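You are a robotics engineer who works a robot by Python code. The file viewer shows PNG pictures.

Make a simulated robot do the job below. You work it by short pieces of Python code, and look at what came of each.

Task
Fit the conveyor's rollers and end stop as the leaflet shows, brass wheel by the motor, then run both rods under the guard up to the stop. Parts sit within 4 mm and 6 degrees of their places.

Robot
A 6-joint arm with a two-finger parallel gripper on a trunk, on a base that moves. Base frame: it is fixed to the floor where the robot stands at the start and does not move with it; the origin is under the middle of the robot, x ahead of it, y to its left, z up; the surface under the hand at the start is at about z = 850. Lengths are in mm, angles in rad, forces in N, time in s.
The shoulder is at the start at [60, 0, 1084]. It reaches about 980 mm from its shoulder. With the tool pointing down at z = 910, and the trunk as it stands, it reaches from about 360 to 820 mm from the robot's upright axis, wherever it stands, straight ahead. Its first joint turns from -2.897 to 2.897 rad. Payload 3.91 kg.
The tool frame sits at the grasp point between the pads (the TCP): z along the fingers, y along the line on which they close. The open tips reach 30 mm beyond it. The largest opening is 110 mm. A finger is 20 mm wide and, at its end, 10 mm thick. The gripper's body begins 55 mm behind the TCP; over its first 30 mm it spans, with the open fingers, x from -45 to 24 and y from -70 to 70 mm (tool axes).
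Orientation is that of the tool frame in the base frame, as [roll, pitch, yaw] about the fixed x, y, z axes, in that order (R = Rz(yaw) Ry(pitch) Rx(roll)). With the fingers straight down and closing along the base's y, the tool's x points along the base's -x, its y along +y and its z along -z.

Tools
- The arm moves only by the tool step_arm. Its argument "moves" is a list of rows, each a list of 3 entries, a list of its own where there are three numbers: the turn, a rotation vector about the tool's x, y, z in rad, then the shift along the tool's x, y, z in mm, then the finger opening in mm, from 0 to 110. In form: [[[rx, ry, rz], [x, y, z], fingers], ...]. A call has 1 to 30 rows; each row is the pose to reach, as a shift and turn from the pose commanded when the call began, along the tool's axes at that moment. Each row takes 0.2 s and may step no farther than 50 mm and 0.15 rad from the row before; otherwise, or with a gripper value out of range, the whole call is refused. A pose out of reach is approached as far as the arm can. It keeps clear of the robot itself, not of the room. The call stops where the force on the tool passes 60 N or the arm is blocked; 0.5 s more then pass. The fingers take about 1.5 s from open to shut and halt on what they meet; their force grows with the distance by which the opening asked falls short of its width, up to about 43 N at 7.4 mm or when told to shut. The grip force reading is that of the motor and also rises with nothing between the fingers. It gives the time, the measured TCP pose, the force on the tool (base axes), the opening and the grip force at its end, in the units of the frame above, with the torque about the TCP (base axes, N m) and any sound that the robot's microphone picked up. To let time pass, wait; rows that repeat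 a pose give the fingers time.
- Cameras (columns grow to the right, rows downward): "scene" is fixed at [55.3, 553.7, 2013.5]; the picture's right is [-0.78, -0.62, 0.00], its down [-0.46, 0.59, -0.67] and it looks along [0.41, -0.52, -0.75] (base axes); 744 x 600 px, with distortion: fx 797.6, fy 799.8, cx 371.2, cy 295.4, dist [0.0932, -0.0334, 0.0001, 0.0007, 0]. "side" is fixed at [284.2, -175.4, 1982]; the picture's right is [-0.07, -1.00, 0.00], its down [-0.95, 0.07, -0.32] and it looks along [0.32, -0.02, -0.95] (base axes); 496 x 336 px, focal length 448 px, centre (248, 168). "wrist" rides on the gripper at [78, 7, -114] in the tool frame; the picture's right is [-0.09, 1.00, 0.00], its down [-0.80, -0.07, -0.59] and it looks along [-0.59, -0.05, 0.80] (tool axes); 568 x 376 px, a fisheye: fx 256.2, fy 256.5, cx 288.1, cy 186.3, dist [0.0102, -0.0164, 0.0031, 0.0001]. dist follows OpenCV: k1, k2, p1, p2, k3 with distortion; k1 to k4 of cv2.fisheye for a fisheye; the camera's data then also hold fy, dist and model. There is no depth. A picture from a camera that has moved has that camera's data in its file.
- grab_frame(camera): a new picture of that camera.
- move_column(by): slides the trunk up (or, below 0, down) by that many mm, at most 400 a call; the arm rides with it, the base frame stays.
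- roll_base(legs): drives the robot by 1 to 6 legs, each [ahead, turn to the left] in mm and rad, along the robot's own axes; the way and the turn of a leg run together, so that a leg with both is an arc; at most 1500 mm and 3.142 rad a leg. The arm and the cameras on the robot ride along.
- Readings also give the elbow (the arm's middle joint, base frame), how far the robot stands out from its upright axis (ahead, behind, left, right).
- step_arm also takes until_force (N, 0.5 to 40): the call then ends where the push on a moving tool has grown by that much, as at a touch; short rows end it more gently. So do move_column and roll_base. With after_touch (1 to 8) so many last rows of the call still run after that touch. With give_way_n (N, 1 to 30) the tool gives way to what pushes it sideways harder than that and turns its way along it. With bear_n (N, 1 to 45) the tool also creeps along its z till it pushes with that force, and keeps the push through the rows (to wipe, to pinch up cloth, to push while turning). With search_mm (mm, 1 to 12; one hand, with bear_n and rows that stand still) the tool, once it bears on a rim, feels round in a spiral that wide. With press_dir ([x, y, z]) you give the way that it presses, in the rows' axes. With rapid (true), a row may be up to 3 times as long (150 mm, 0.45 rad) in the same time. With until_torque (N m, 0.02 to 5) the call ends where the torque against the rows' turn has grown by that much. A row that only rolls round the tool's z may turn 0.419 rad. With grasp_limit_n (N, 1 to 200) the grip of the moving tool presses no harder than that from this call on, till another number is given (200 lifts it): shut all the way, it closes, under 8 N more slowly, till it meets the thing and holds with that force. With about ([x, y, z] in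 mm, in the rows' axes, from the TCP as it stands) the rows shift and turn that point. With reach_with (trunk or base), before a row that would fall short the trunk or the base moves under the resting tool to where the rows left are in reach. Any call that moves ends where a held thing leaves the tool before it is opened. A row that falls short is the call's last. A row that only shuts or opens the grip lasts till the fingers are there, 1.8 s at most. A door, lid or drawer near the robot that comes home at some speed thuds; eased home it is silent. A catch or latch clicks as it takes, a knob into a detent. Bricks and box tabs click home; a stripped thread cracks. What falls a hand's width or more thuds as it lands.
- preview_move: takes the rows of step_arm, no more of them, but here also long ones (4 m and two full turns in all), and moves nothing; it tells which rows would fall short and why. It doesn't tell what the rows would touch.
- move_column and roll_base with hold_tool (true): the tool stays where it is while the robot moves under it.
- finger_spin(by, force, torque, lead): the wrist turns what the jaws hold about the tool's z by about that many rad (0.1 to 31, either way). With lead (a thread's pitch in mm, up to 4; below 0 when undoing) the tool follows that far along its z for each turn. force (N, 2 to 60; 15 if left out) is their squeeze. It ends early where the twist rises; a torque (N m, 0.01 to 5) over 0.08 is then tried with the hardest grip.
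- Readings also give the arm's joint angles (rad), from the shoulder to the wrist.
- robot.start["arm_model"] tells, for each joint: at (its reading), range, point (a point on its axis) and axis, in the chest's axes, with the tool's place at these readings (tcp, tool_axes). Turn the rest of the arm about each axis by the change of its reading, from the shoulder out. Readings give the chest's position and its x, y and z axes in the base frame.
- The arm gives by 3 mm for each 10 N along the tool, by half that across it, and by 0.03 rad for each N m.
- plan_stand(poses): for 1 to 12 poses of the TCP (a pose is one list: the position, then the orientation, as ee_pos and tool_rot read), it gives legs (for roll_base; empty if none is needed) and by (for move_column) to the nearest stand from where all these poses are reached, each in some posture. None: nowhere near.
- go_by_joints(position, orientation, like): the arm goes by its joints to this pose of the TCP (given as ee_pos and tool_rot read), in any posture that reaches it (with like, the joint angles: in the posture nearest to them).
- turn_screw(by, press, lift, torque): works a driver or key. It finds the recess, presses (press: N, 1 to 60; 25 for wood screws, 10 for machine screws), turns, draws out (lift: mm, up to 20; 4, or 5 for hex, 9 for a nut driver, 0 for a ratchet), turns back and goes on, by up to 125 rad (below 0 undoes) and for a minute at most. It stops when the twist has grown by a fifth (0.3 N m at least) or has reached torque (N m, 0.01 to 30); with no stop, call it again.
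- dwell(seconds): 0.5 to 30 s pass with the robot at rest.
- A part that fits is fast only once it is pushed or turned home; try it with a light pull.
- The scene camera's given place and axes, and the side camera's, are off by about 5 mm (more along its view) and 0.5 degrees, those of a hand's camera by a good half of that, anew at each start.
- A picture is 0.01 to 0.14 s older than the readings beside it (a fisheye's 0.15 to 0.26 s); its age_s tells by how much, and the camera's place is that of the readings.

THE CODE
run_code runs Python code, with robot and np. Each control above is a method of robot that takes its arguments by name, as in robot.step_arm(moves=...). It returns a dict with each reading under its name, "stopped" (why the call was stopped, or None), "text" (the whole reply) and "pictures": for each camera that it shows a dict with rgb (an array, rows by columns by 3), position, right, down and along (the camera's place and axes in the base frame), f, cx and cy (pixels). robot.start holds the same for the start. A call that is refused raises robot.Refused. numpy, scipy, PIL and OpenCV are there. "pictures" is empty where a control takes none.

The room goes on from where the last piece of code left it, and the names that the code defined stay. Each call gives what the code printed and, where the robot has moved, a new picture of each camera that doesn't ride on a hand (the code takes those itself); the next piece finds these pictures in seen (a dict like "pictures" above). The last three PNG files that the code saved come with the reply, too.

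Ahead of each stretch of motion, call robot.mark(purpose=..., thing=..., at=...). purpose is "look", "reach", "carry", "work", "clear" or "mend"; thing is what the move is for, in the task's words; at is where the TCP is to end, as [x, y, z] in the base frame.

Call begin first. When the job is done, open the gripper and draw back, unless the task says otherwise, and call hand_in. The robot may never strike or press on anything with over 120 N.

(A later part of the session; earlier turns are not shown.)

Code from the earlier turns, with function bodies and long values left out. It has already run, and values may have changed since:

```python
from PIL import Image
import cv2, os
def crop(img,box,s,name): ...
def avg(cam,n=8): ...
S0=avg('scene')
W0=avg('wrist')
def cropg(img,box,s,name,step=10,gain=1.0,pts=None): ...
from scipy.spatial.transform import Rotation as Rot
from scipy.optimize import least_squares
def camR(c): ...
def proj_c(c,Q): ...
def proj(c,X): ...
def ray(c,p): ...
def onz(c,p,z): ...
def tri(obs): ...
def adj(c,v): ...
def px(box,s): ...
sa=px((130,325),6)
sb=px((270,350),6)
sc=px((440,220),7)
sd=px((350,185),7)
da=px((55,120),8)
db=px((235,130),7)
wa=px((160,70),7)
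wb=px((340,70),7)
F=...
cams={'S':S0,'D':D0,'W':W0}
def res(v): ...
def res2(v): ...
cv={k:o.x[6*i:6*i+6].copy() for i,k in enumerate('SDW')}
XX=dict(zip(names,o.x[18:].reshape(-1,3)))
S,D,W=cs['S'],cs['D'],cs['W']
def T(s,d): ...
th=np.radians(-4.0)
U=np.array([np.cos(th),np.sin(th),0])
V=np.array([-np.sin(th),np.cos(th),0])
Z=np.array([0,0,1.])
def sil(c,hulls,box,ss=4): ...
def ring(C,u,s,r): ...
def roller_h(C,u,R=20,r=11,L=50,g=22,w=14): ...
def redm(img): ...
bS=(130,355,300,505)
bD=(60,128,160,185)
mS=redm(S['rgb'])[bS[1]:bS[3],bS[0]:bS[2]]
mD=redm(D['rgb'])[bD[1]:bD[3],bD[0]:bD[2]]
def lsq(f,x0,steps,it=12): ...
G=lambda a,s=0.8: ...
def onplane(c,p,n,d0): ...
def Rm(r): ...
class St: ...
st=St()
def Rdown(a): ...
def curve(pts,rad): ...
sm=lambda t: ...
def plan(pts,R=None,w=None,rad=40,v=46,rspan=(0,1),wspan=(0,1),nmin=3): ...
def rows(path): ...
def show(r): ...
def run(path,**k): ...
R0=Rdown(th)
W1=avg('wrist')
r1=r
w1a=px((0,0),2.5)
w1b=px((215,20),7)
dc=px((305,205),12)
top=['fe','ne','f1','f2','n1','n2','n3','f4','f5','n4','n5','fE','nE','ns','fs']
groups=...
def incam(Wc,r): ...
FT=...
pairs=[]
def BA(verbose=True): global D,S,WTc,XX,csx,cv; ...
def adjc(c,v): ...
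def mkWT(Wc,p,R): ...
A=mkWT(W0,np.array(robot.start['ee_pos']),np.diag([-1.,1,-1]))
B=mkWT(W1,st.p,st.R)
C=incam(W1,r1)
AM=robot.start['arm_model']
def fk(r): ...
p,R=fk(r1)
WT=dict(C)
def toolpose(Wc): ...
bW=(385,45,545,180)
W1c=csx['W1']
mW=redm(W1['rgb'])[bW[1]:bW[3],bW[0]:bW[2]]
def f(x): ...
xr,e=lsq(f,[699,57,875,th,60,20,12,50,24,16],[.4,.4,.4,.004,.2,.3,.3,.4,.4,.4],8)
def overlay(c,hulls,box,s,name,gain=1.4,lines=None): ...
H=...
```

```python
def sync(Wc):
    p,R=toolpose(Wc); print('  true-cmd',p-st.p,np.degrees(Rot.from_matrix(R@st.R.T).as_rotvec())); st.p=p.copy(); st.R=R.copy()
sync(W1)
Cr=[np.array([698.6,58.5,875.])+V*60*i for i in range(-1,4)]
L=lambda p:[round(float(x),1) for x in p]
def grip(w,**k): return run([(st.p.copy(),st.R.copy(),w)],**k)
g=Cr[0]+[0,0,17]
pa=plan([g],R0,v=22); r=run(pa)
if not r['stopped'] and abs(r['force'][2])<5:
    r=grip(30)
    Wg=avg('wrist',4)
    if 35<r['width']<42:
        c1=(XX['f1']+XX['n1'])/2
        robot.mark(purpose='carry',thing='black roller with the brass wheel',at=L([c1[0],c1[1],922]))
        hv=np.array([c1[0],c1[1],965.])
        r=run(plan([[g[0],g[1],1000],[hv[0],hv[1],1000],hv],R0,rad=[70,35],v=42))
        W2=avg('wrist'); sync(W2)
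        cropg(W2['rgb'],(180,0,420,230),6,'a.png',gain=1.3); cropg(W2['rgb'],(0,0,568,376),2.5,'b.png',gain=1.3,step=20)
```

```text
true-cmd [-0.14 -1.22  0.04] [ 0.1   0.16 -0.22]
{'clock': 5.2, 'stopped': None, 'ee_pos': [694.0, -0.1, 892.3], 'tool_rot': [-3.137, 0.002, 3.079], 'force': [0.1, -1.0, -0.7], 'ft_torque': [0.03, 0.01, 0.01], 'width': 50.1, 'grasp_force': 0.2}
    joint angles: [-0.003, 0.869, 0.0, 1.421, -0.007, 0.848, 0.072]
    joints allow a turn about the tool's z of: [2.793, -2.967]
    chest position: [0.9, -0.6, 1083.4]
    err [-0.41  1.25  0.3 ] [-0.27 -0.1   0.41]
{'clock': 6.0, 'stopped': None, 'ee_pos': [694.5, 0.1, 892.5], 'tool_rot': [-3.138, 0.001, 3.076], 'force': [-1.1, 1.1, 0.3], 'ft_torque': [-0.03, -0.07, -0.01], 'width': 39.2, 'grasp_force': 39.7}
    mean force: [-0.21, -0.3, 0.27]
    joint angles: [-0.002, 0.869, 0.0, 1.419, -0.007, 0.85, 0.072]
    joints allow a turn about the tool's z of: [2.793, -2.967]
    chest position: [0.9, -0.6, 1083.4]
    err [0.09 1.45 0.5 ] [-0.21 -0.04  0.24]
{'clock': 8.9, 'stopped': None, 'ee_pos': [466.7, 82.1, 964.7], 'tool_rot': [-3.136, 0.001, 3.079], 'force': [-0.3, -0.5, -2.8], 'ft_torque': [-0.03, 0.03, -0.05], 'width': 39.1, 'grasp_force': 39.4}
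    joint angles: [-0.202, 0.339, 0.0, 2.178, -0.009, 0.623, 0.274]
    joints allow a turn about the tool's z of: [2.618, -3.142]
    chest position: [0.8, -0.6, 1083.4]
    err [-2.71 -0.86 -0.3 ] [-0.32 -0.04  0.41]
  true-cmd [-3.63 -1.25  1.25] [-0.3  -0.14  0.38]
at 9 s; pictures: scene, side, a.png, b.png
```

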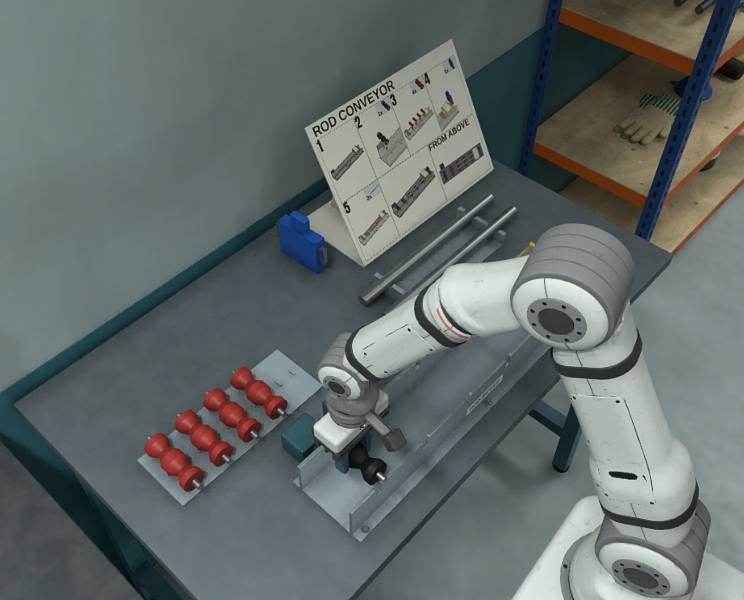

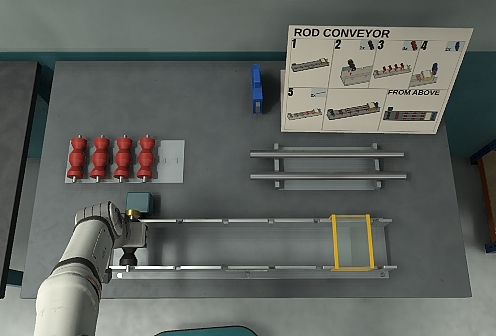

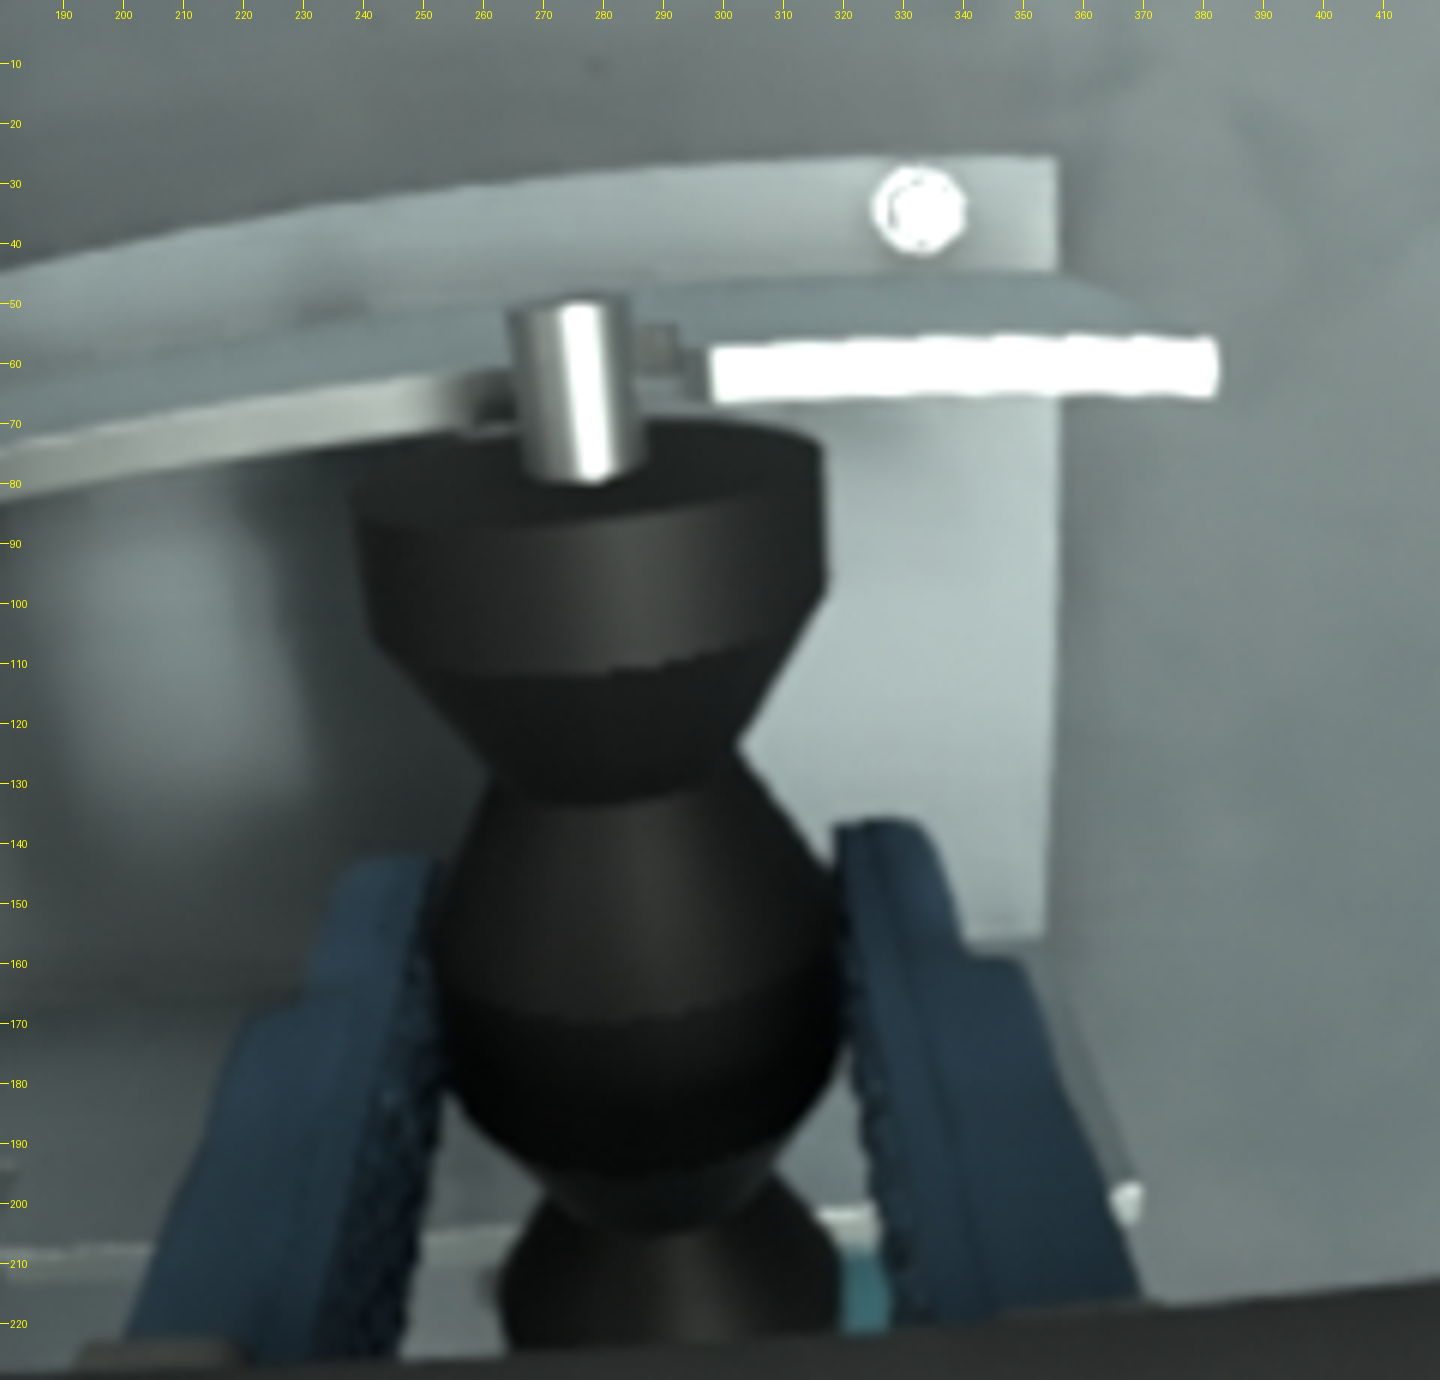

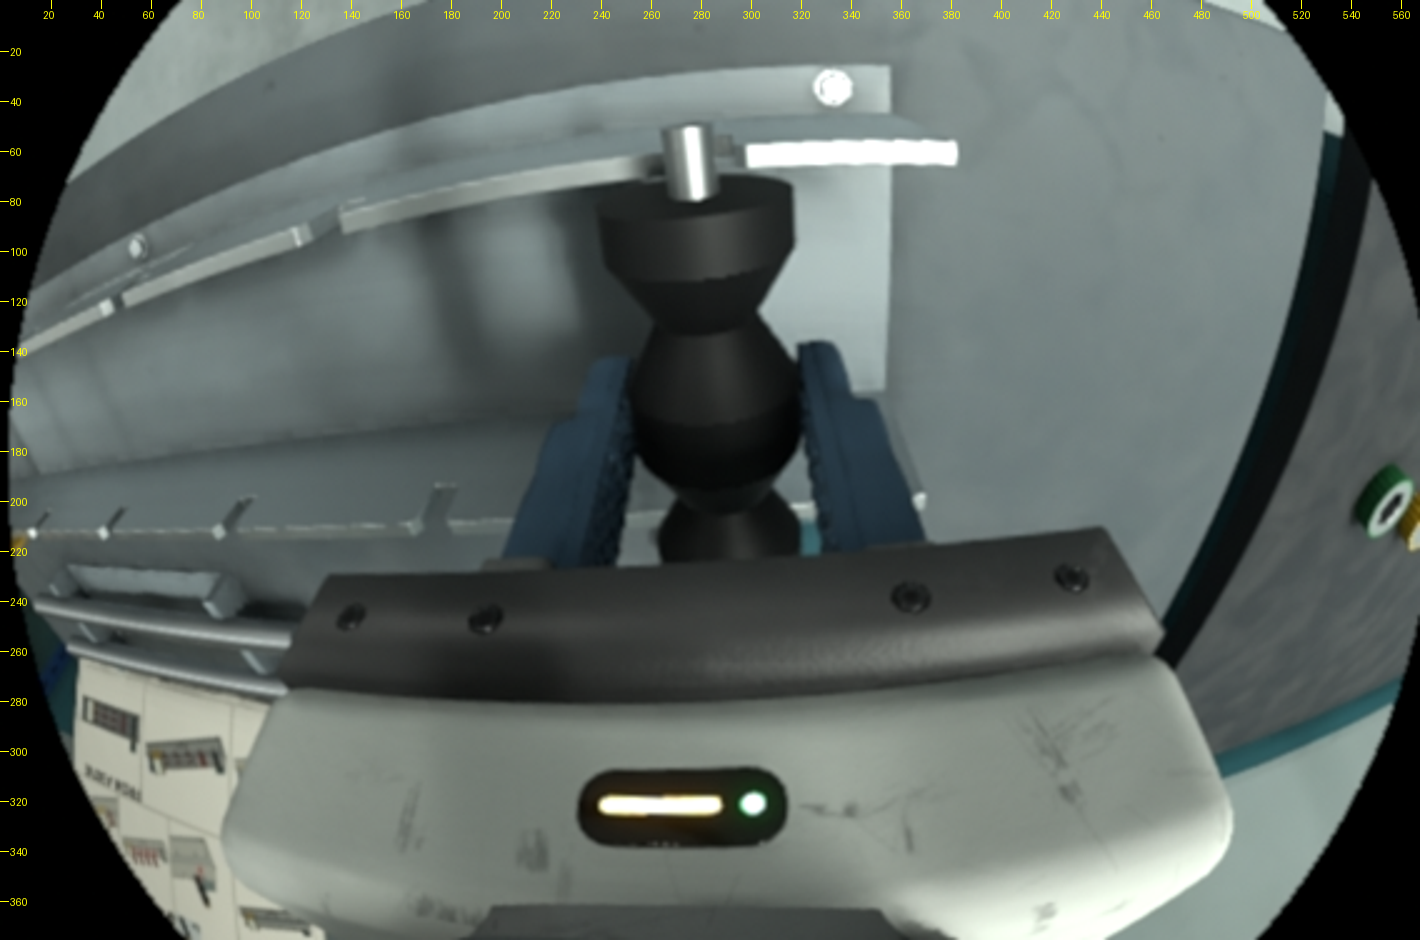

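```python
r2=st.last; p,R=fk(r2); print('fk',p,np.degrees(Rot.from_matrix(R@R0.T).as_rotvec()), 'cam',toolpose(W2)[0],'ee',r2['ee_pos'],'Wg',toolpose(Wg)[0])
w2a=px((180,0),6); w2b=px((0,0),2.5); cams['W2']=W2
for n,p in dict(ne=w2a(1217,367),pl=w2a(1057,157),fe=w2a(1141,1203),n2=w2b(320,226),n3=w2b(115,304),f2=w2b(433,527),f4=w2b(111,533),bolt1=w2a(924,211)).items():
    F[n]['W2']=p; print(n,proj(adjc(W2,cv['W']),XX[n])[0]-p)
F['f3']=dict(S=sb(880,60),W2=w2b(230,531)); top.append('f3')
F['fc']=dict(S=sb(194,838),D=da(489,858),W=wb(1102,609),W2=w2a(1043,936)); groups[1].append('fc')
F['bolt2']=dict(D=db(89,1013),W=wb(297,167),W2=w2b(137,247)); groups[6].append('bolt2')
import inspect
POSN=[0.4,0.0012]
def BA(verbose=True,sp=1.0,sr=0.002):
    global XX,cv,S,D,WTc,csx
    names=list(F); wv=[k for k in cams if k[0]=='W']; n0=18+2+6*len(wv)
    X0=[]
    for n in names:
        if n in XX: X0.append(XX[n])
        elif len(F[n])>1: X0.append(tri([(cams[k],p) for k,p in F[n].items()])[0])
        else: k,p=list(F[n].items())[0]; X0.append(onz(cams[k],p,922))
    def mk(v):
        c={'S':adj(cams['S'],v[0:6]),'D':adj(cams['D'],v[6:12])}
        for i,k in enumerate(wv): c[k]=adj(adjc(cams[k],v[12:18]),v[20+6*i:26+6*i])
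        return c
    ob={k:([i for i,n in enumerate(names) if k in F[n]],np.array([F[n][k] for n in names if k in F[n]])) for k in cams}
    def rs(v):
        c=mk(v); Xa=v[n0:].reshape(-1,3); X=dict(zip(names,Xa)); r=[]
        for k,(ix,p) in ob.items():
            if len(ix): r+=list(((proj(c[k],Xa[ix])-p)/(0.3 if k in 'SD' else 0.5)).ravel())
        for i,(a,b) in enumerate([(4,0.006),(4,0.006),(2,0.0035)]): r+=list(v[6*i:6*i+3]/a)+list(v[6*i+3:6*i+6]/b)
        for i in range(len(wv)): r+=list(v[20+6*i:23+6*i]/sp)+list(v[23+6*i:26+6*i]/sr)
        r+=[(v[18]-10)/1,(v[19]-29)/2]; wt=adjc(WT,v[12:18])
        r+=list(((proj(wt,np.array([[a*v[18],b*h,v[19]] for a,b,h,p in FT]))-np.array([q[3] for q in FT]))/[0.5,1.0]).ravel())
        for g in groups:
            z=np.array([X[n][2] for n in g]); r+=list((z-z.mean())/0.3)
        for a,b,d,s in pairs: r.append((np.linalg.norm(X[a]-X[b])-d)/s)
        return np.array(r)
    v0=np.r_[np.zeros(18),10,29,np.zeros(6*len(wv)),np.ravel(X0)]
    o=least_squares(rs,v0,loss='soft_l1',x_scale='jac'); v=o.x
    XX=dict(zip(names,v[n0:].reshape(-1,3))); cv={k:v[6*i:6*i+6] for i,k in enumerate('SDW')}; csx=mk(v); S,D=csx['S'],csx['D']; WTc=adjc(WT,cv['W'])
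    print(v[:18].reshape(3,6)*[1,1,1,57.3,57.3,57.3],v[18:20],np.std(o.fun)); print(v[20:n0].reshape(-1,6)*[1,1,1,57.3,57.3,57.3])
    if verbose:
        for n in names: print(n,XX[n],{k:tuple(np.round(proj(csx[k],XX[n])[0]-p,1).tolist()) for k,p in F[n].items()})
BA()
def truepose(c):
    R=camR(c).T@camR(WTc); return c['position']-R@WTc['position'],R
p,R=truepose(csx['W2']); print(p,np.degrees(Rot.from_matrix(R@R0.T).as_rotvec()))
C1=np.mean([(XX['f%d'%i]+XX['n%d'%i])/2+V*110*(i-1) for i in (1,2)],0); print(C1)
def cv_(u,v,z): return np.array([C1[0],C1[1],0])+U*u+V*v+Z*z
def rail_lines():
    Ls=[]; zt=C1[2]
    for u in (-58,-52,52,58):
        P=[cv_(u,60,zt-68),cv_(u,60,zt)]
        for i in range(5):
            v=-110*i; P+=[cv_(u,v+8.5,zt),cv_(u,v+6,zt-4),cv_(u,v+6,zt-20),cv_(u,v-6,zt-20),cv_(u,v-6,zt-4),cv_(u,v-8.5,zt)]
        v=-580; P+=[cv_(u,v+8.5,zt),cv_(u,v+6,zt-4),cv_(u,v+6,zt-38),cv_(u,v-6,zt-38),cv_(u,v-6,zt-4),cv_(u,v-8.5,zt),cv_(u,-620,zt)]
        Ls.append(P)
    return Ls
Cc=p+R@[0,0,17]; u=-R[:,0]
overlay(csx['W2'],roller_h(Cc,u,20,11.5,50,24,16)+[np.r_[ring(Cc,u,-66,5),ring(Cc,u,66,5)]],(100,20,390,230),5,'a.png',gain=1.6,lines=rail_lines())
```

```text
fk [467.74  82.39 965.14] [-0.28 -0.15  0.29] cam [465.78  81.7  966.25] ee [466.7, 82.1, 964.7] Wg [693.93   0.53 893.58]
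ne [-2.69 -1.32]
pl [-2.59  0.48]
fe [-2.1  -0.66]
n2 [0.56 1.77]
n3 [1.46 0.04]
f2 [ 0.53 -0.42]
f4 [0.16 0.02]
bolt1 [-1.55  0.47]
[[-0.57  1.26  3.09  0.05  0.18  0.37]
 [ 0.2  -0.25 -3.58 -0.17  0.08  0.06]
 [ 2.2  -0.24  2.47 -0.11 -0.3  -0.08]] [ 9.04 26.94] 0.5882024207211125
[[-0.19  0.2   0.27 -0.01 -0.02 -0.13]
 [-0.05  0.23  0.41 -0.02  0.03  0.02]
 [ 0.27 -0.56 -0.8  -0.04 -0.03  0.04]]
fe [528.44 139.63 921.01] {'S': (-0.2, 0.6), 'D': (0.3, 0.0), 'W': (-0.1, 0.1), 'W2': (-0.2, -0.0)}
ne [418.71 147.64 920.88] {'S': (-0.7, -0.2), 'D': (0.2, 0.0), 'W': (-0.1, -0.2), 'W2': (0.1, -0.4)}
pl [399.03 148.28 852.98] {'S': (0.1, 0.0), 'D': (-0.4, -0.2), 'W': (-0.0, 0.1), 'W2': (-0.2, -0.1)}
bolt1 [405.47 128.16 857.44] {'S': (0.1, -0.0), 'D': (-0.2, -0.2), 'W': (-1.0, -0.4), 'W2': (0.1, -0.0)}
f1 [524.11  79.23 920.83] {'S': (-0.0, -0.1), 'D': (-0.1, 0.1), 'W': (-0.0, 0.2)}
f2 [516.72 -29.45 920.78] {'S': (0.3, -0.3), 'D': (-0.2, 0.1), 'W': (0.1, 0.2), 'W2': (0.2, 0.0)}
n1 [414.85  87.47 920.87] {'S': (0.0, 0.1), 'D': (0.1, -0.1), 'W': (0.1, 0.2)}
n2 [406.62 -22.11 920.87] {'S': (0.3, 0.2), 'D': (-0.0, 0.1), 'W': (0.1, -0.1), 'W2': (0.1, 0.8)}
n3 [ 399.56 -131.31  920.89] {'S': (0.1, -0.2), 'W': (0.1, 0.2), 'W2': (0.4, -0.2)}
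f4 [ 501.45 -248.62  920.81] {'S': (-0.1, 0.1), 'D': (0.1, -0.0), 'W': (0.2, 0.1), 'W2': (-0.5, 0.0)}
f5 [ 493.47 -357.8   920.85] {'S': (0.0, -0.1), 'D': (-0.0, 0.0), 'W': (0.0, -0.1)}
n4 [ 391.37 -240.88  920.9 ] {'S': (-0.1, 0.0), 'D': (0.1, -0.1), 'W': (0.1, -0.3)}
n5 [ 383.71 -350.67  920.92] {'S': (0.0, 0.1), 'W': (-0.3, -0.2), 'D': (-0.1, -0.3)}
g1 [ 497.97 -392.47  955.3 ] {'S': (-0.1, -0.2), 'D': (-0.0, 0.1), 'W': (0.1, -0.1)}
g2 [ 492.3  -472.44  955.34] {'S': (-0.2, -0.0), 'D': (-0.0, 0.1), 'W': (-0.2, -0.1)}
g3 [ 373.68 -383.67  955.27] {'S': (0.2, -0.1), 'W': (0.1, -0.1), 'D': (-0.2, -0.1)}
g4 [ 369.15 -463.33  955.38] {'S': (-0.0, 0.6), 'W': (-0.3, 0.2), 'D': (0.1, -0.0)}
fE [ 480.81 -538.13  920.84] {'S': (0.0, -0.1), 'D': (-0.1, 0.0)}
nE [ 370.96 -530.71  920.88] {'S': (-0.0, 0.0), 'W': (-0.1, -0.0), 'D': (0.0, 0.0)}
pr [ 351.71 -528.82  852.97] {'S': (0.1, -0.2), 'W': (0.1, -0.2), 'D': (-0.1, -0.0)}
rk1 [ 601.9  -275.67  879.99] {'S': (0.1, 0.2), 'D': (0.2, -0.2), 'W': (0.4, 0.4)}
rk2 [ 583.23 -534.81  880.  ] {'S': (0.1, 0.2), 'D': (0.1, -0.1), 'W': (0.1, 0.3)}
rk3 [ 689.4  -541.84  880.  ] {'S': (0.2, 0.1), 'D': (-0.1, -0.2)}
m1 [603.18 102.42 892.78] {'S': (-0.2, -0.3), 'D': (-0.0, 0.4), 'W': (-0.1, -1.0)}
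m2 [600.21  46.12 892.56] {'S': (0.0, -0.1), 'D': (-0.2, 0.1), 'W': (-0.4, -0.1)}
t1 [653.53 275.7  853.39] {'S': (0.1, -0.1), 'D': (-0.3, -0.0), 'W': (0.1, -0.1)}
t2 [632.27 -32.56 853.5 ] {'S': (0.2, 0.3), 'D': (-0.0, -0.5), 'W1': (0.0, 0.1)}
t3 [772.21 267.15 853.48] {'S': (-0.1, -0.0), 'D': (0.1, 0.2)}
t4 [751.17 -41.48 853.46] {'S': (0.0, -0.2), 'D': (0.1, -0.0), 'W1': (0.4, -0.3)}
rodA [ 628.65 -208.62  880.51] {'S': (-0.2, 0.5), 'D': (0.1, 0.0), 'W1': (-0.5, 0.2)}
rodB [ 688.08 -212.5   880.52] {'S': (-0.1, -0.0), 'D': (0.1, 0.3), 'W1': (0.0, 0.1)}
lf [ 757.7  -301.16  854.21] {'S': (-0.1, -0.1), 'W1': (-0.0, -0.2)}
ns [ 373.4  -491.26  920.85] {'D': (-0.3, 0.0), 'W': (-0.8, 0.1)}
fs [ 483.12 -499.63  920.87] {'D': (-0.0, 0.0)}
bolt3 [ 360.04 -513.48  857.39] {'D': (0.2, 0.4), 'S': (-0.2, -0.5), 'W': (0.7, -0.4)}
f3 [ 508.68 -138.79  920.82] {'S': (-0.1, 0.1), 'W2': (-0.3, 0.2)}
fc [526.07 139.49 853.03] {'S': (0.1, 0.2), 'D': (-0.0, -0.1), 'W': (-0.3, 0.8), 'W2': (-0.0, 0.0)}
bolt2 [ 383.57 -185.63  857.43] {'D': (0.5, 0.3), 'W': (0.5, 0.3), 'W2': (0.3, 0.1)}
[466.13  81.12 965.5 ] [-0.34 -0.17  0.42]
[469.41  83.65 920.84]
at 9 s; pictures: a.png
```

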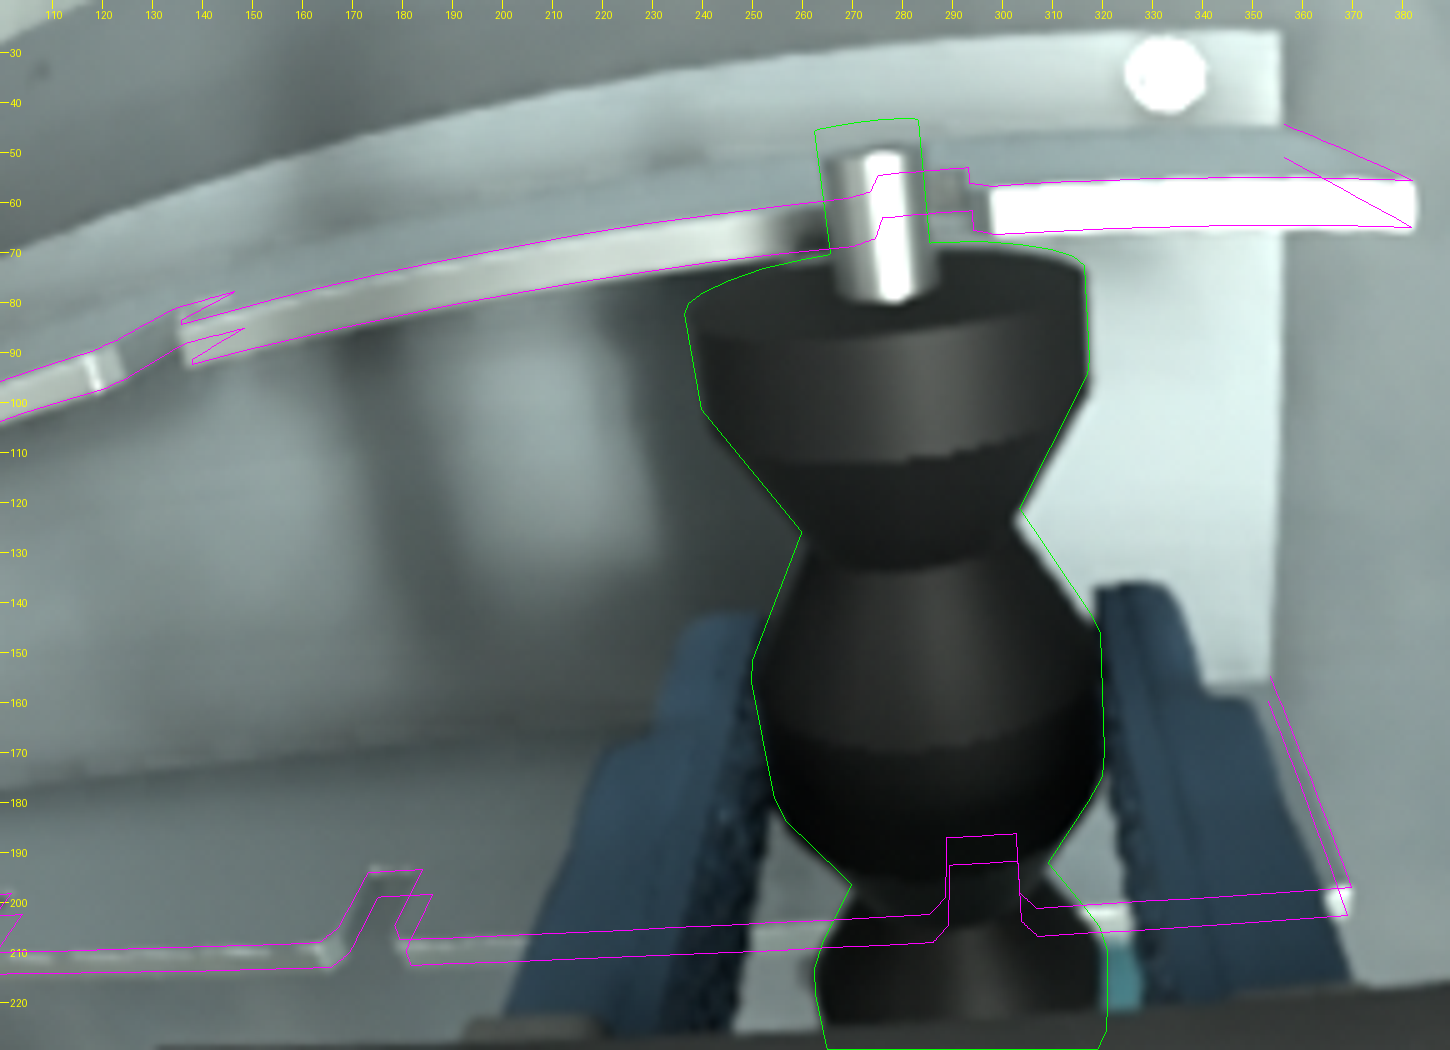

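```python
st.p=p.copy(); st.R=Rot.from_rotvec(np.radians([-0.28,-0.13,0.35])).as_matrix()@R0
tg=cv_(-0.8,0,921.0)
pa=[(np.r_[tg[:2],z],R0,30) for z in (961,957,952,947,942,937,932,928,925,923,921.5,920.5)]
r=run(pa,until_force=5)
W3=avg('wrist',4); W3c=adjc(W3,cv['W']); p3,R3=truepose(W3c); print(p3,fk(r)[0])
Cc=p3+R3@[-0.8,0,17]; u=-R3[:,0]
overlay(W3c,roller_h(Cc,u,20,11.5,50,24,16),(180,20,420,230),5,'a.png',gain=1.6,lines=rail_lines())
```

```text
{'clock': 10.2, 'stopped': "stopped in row 4: the force on the tool changed by as much as was asked; the commanded pose now lies on the row's line, as far along as the tool got", 'ee_pos': [470.2, 86.5, 957.7], 'tool_rot': [3.135, 0.004, 3.068], 'force': [-1.0, 0.1, -2.1], 'ft_torque': [-0.01, 0.0, 0.03], 'width': 39.1, 'grasp_force': 40.0}
    joint angles: [-0.204, 0.361, 0.0, 2.173, 0.012, 0.604, 0.267]
    joints allow a turn about the tool's z of: [2.618, -3.142]
    chest position: [0.7, -0.6, 1083.3]
    stopped in row 4: the force on the tool changed by as much as was asked; the commanded pose now lies on the row's line, as far along as the tool got
    err [ 1.59  2.8  37.2 ] [ 0.36 -0.26 -0.22]
[468.96  85.08 956.53] [470.63  86.37 957.18]
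at 10 s; pictures: scene, side, a.png
```

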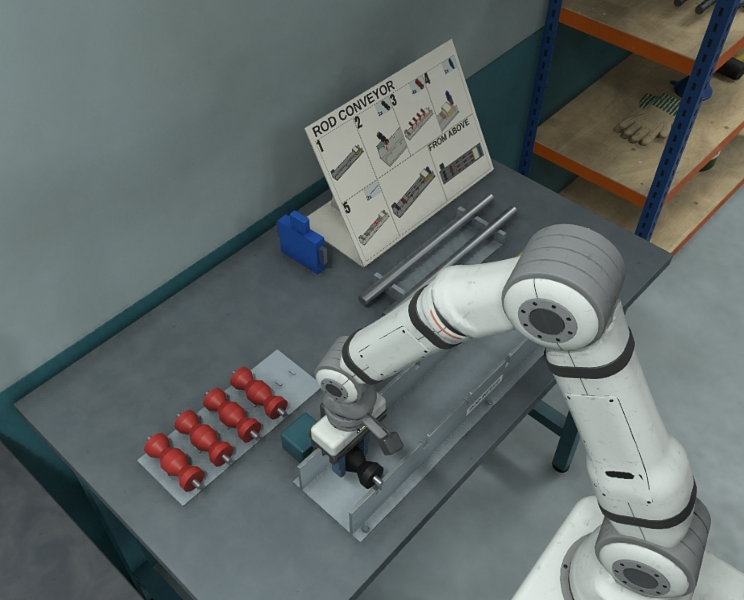

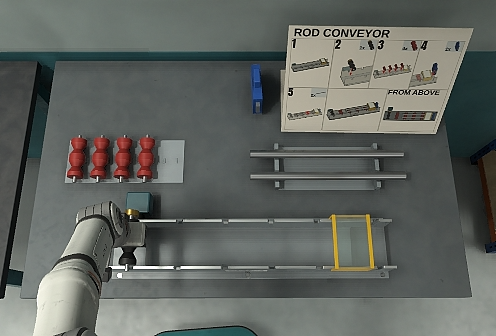

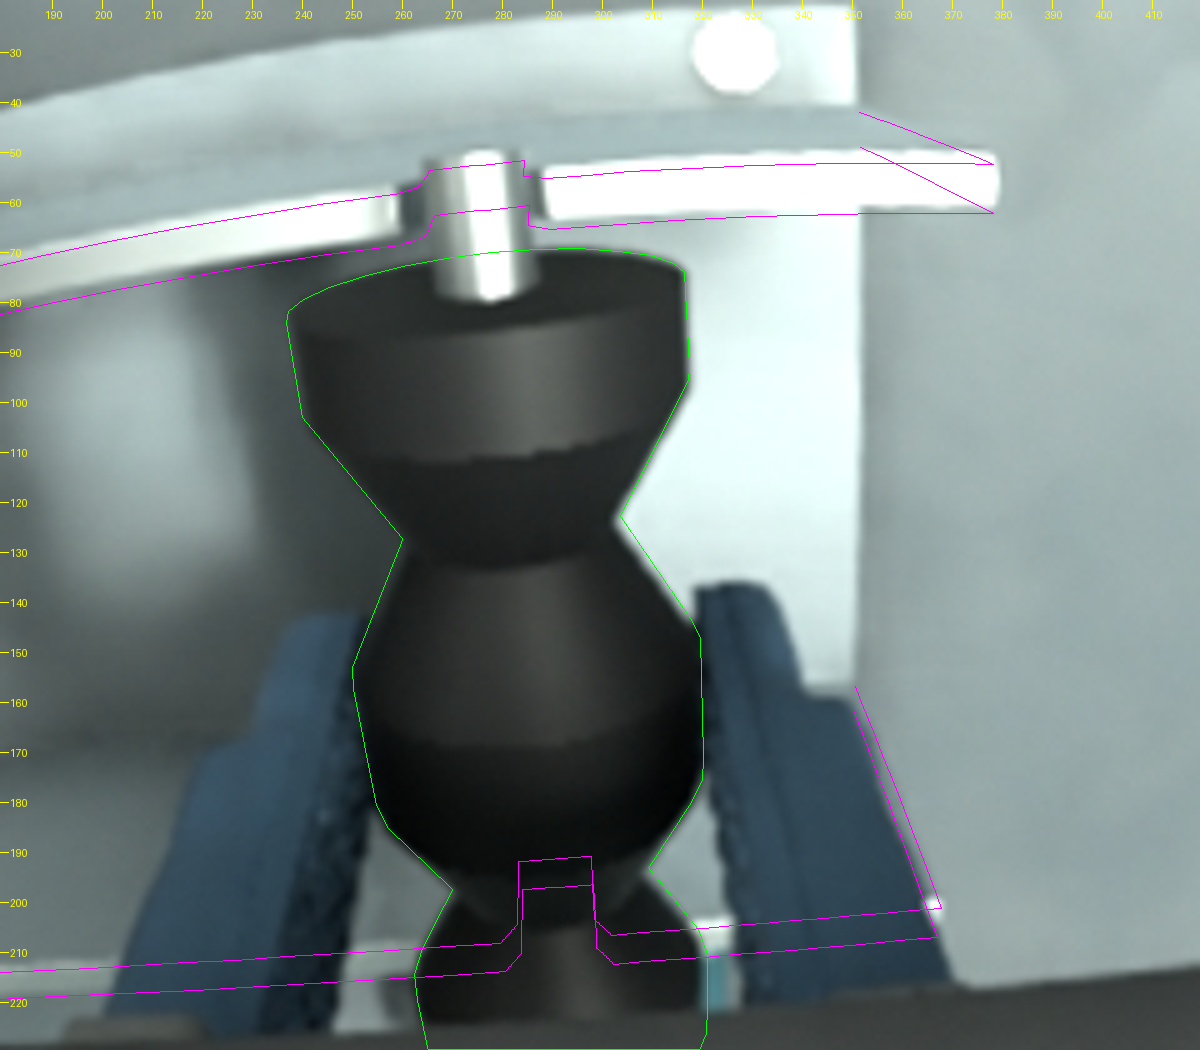

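```python
st.p=np.array([470.1,85.2,957.0]); st.R=R0.copy()
tg=st.p-1.7*U-1.2*V
pa=[(np.r_[tg[:2],z],R0,30) for z in (957.5,955,951,947,942,937,932,928,925,923,921.5,920.5)]
r=run(pa,until_force=5)
W3=avg('wrist',4); W3c=adjc(W3,cv['W']); p3,R3=truepose(W3c); print(p3,fk(r)[0])
Cc=p3+R3@[-0.8,0,17]; u=-R3[:,0]
overlay(W3c,roller_h(Cc,u,20,11.5,50,24,16),(180,20,420,230),5,'a.png',gain=1.4,lines=rail_lines())
```

```text
{'clock': 12.6, 'stopped': "stopped in row 10: the force on the tool changed by as much as was asked; the commanded pose now lies on the row's line, as far along as the tool got", 'ee_pos': [469.8, 85.1, 927.2], 'tool_rot': [3.135, 0.003, 3.07], 'force': [-1.4, -0.4, -3.4], 'ft_torque': [0.01, 0.02, 0.04], 'width': 39.1, 'grasp_force': 39.3}
    joint angles: [-0.202, 0.421, 0.0, 2.189, 0.012, 0.529, 0.262]
    joints allow a turn about the tool's z of: [2.618, -3.142]
    chest position: [0.9, -0.6, 1083.4]
    stopped in row 10: the force on the tool changed by as much as was asked; the commanded pose now lies on the row's line, as far along as the tool got
    err [1.48 0.98 6.7 ] [ 0.36 -0.2  -0.1 ]
[469.53  84.29 928.13] [469.84  85.19 928.36]
at 13 s; pictures: scene, side, a.png
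```

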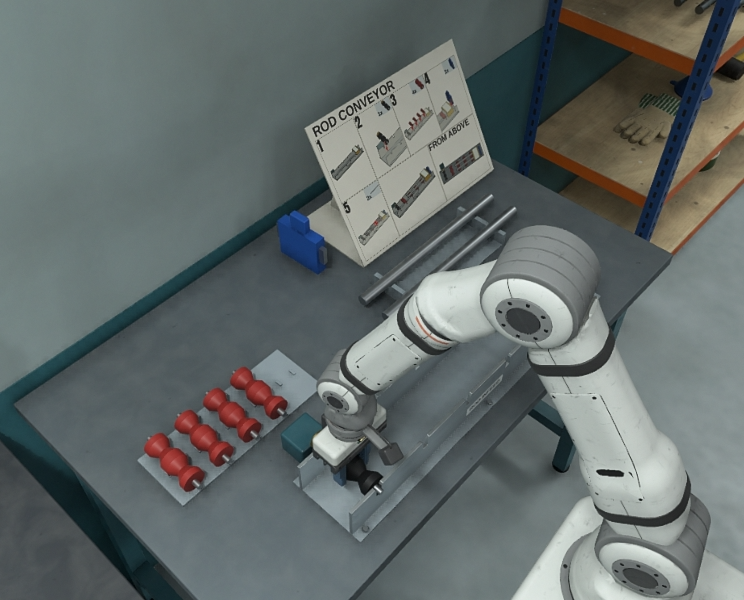

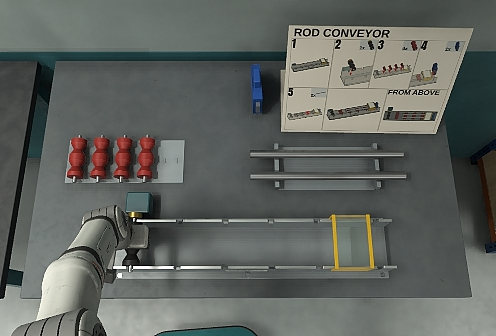

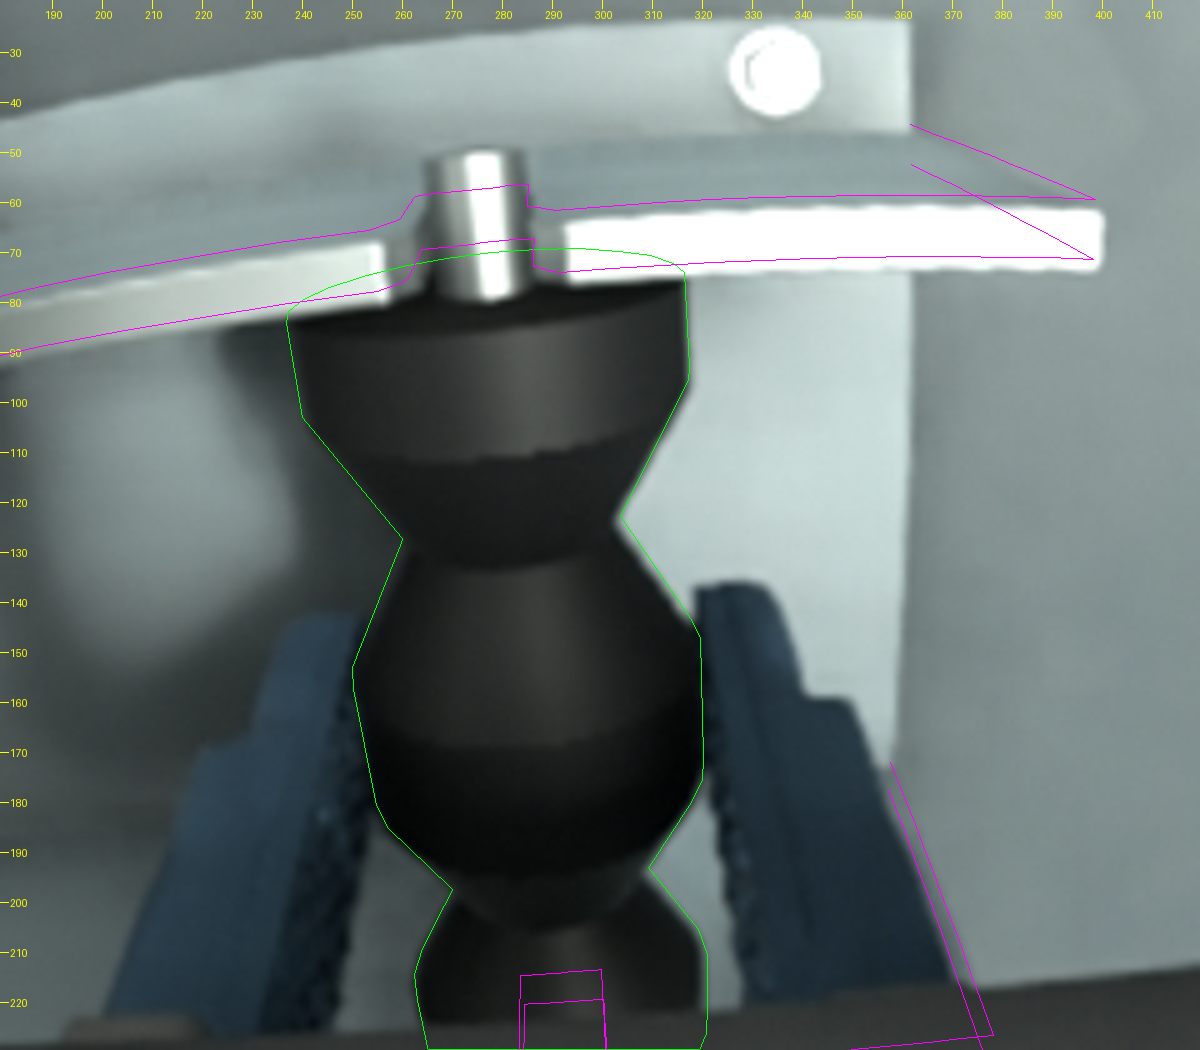

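```python
def uvz(X): 
    X=np.array(X); d=X-[C1[0],C1[1],0]; return np.array([d@U,d@V,d@Z]).T
def onu(c,p,u): return uvz(onplane(c,p,U,cv_(u,0,0)@U))
print(onu(csx['W'],wa(870,677),52),onu(csx['W'],wa(915,677),52))
cropg(W2['rgb'],(70,180,200,225),11,'a.png',gain=1.8)
S3=avg('scene',6); S3=adj(S3,cv['S'])
Cc=cv_(0,0,906)
overlay(S3,[np.r_[ring(Cc,U,-64,5),ring(Cc,U,-50,5)]],(340,455,440,515),14,'b.png',gain=1.4,lines=[ring(Cc,U,-50,20)])
cropg(W3['rgb'],(0,0,568,376),2.5,'c.png',gain=1.3,step=20)
print(onu(csx['W2'],w2b(434,485),52),onu(csx['W2'],w2b(457,485),52))
```

```text
[  52.   -445.2   900.45] [  52.   -434.2   900.78]
[  52.   -116.37  899.99] [  52.   -105.89  900.85]
at 13 s; pictures: a.png, b.png, c.png
```

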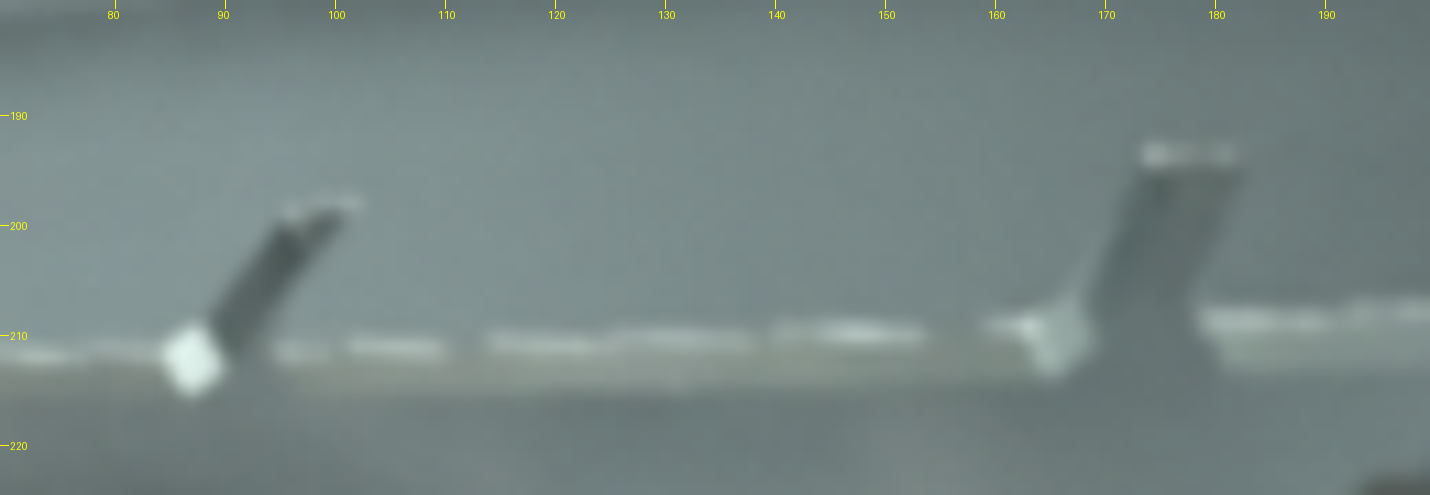

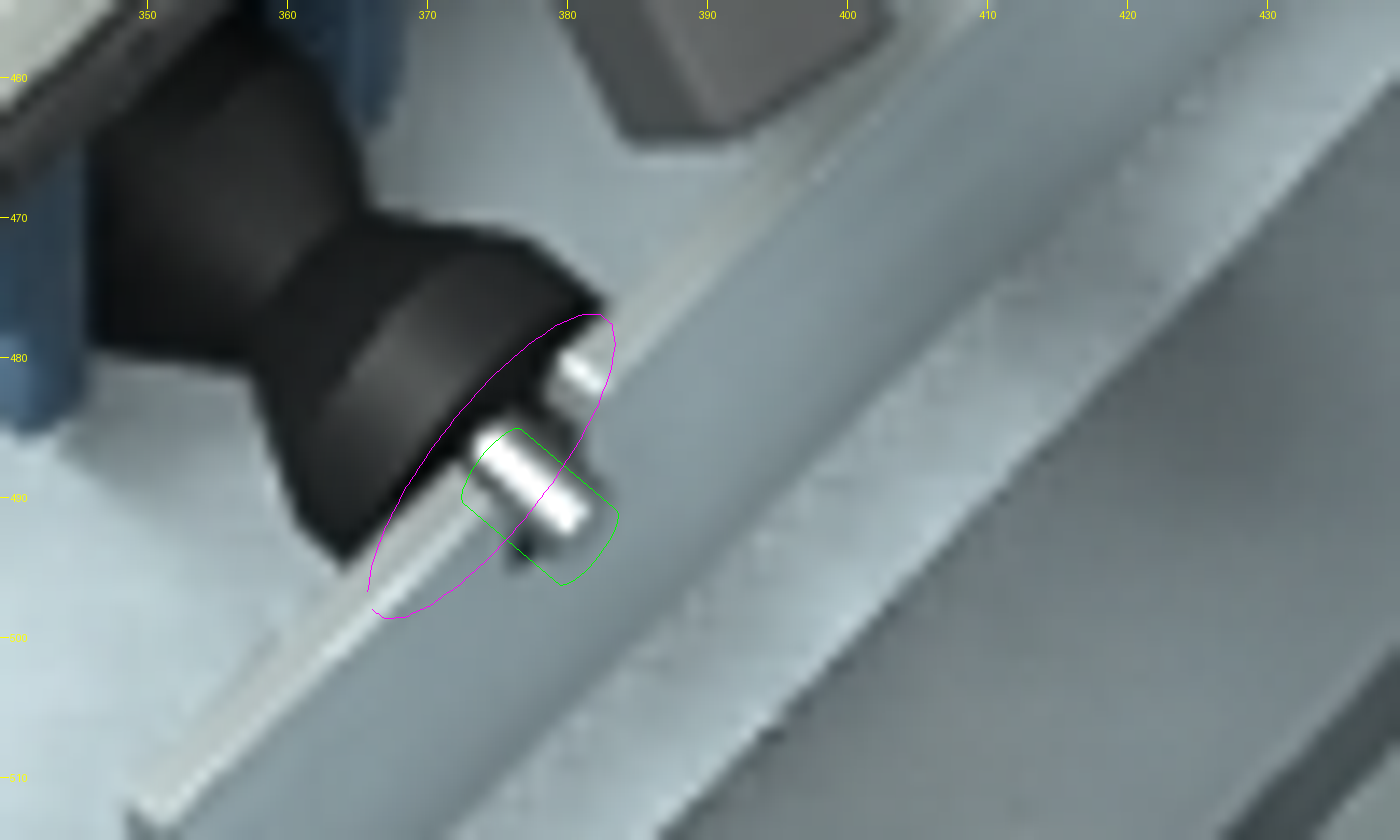

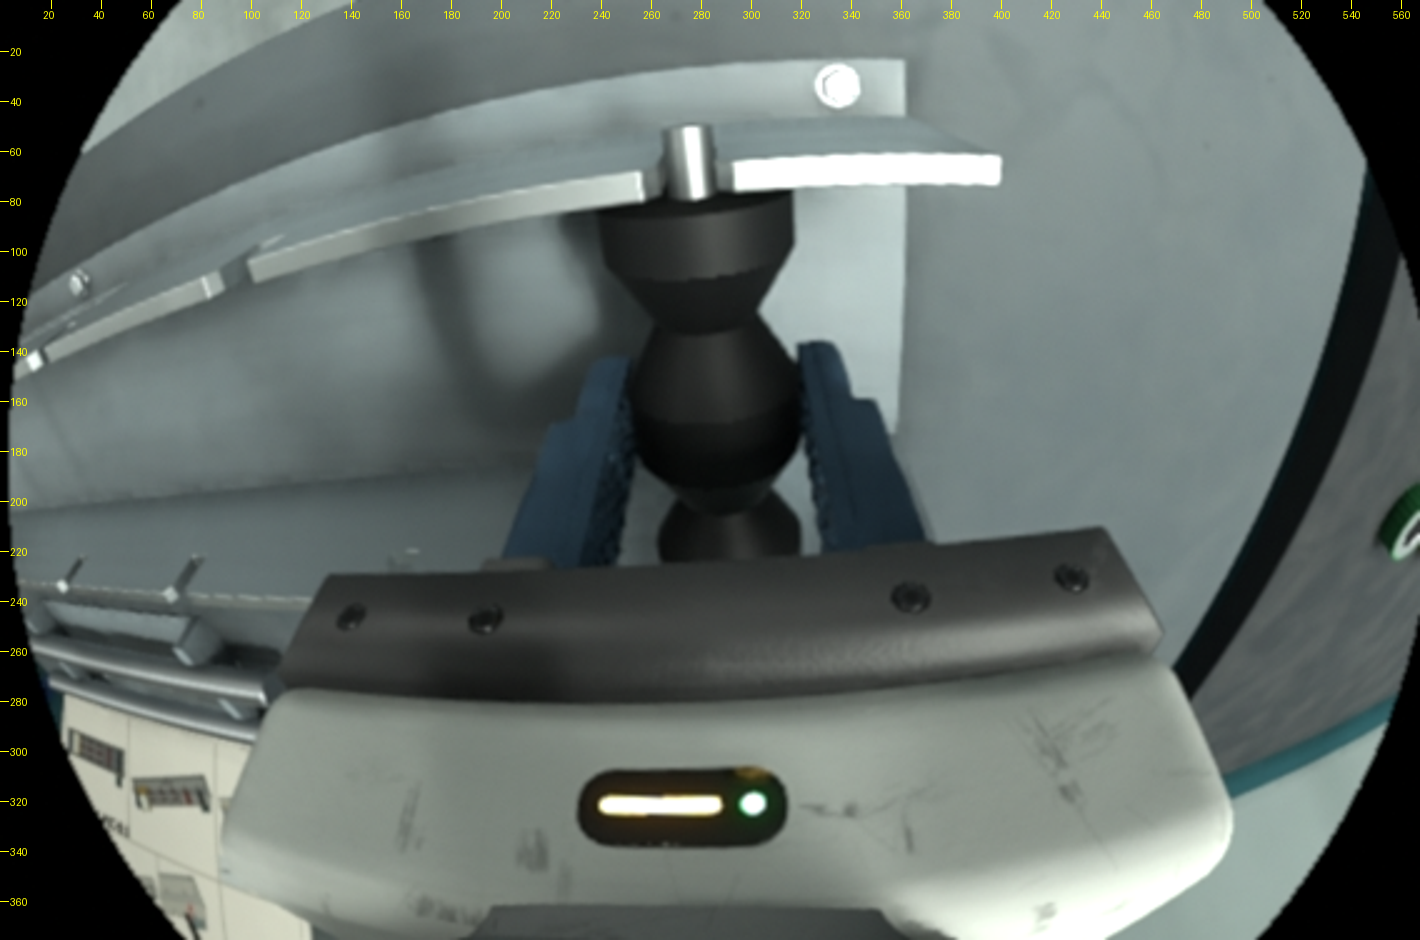

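```python
s3=px((340,455),14)
print(onu(S3,s3(513,572),-58), onu(S,sb(920,595),-58),onu(S,sb(948,570),-58),onu(S,sb(612,355),52),onu(S,sb(640,333),52))
box=(230,40,340,230)
a=np.concatenate([x['rgb'][box[1]:box[3],box[0]:box[2]] for x in (Wg,W2,W3)],1)
cropg((a/255)**0.6*255,(0,0,330,190),4.5,'a.png')
D3=adj(avg('side',6),cv['D']); cropg(D3['rgb'],(110,185,170,285),12,'b.png',gain=1.4)
cropg((S0['rgb']/255)**0.6*255,(290,415,345,475),16,'c.png')
```

```text
[-58.     5.44 900.22] [ -58.   -104.99  899.42] [ -58.   -116.72  897.7 ] [  52.   -103.56  901.75] [  52.   -115.04  899.9 ]
at 13 s; pictures: a.png, b.png, c.png
```

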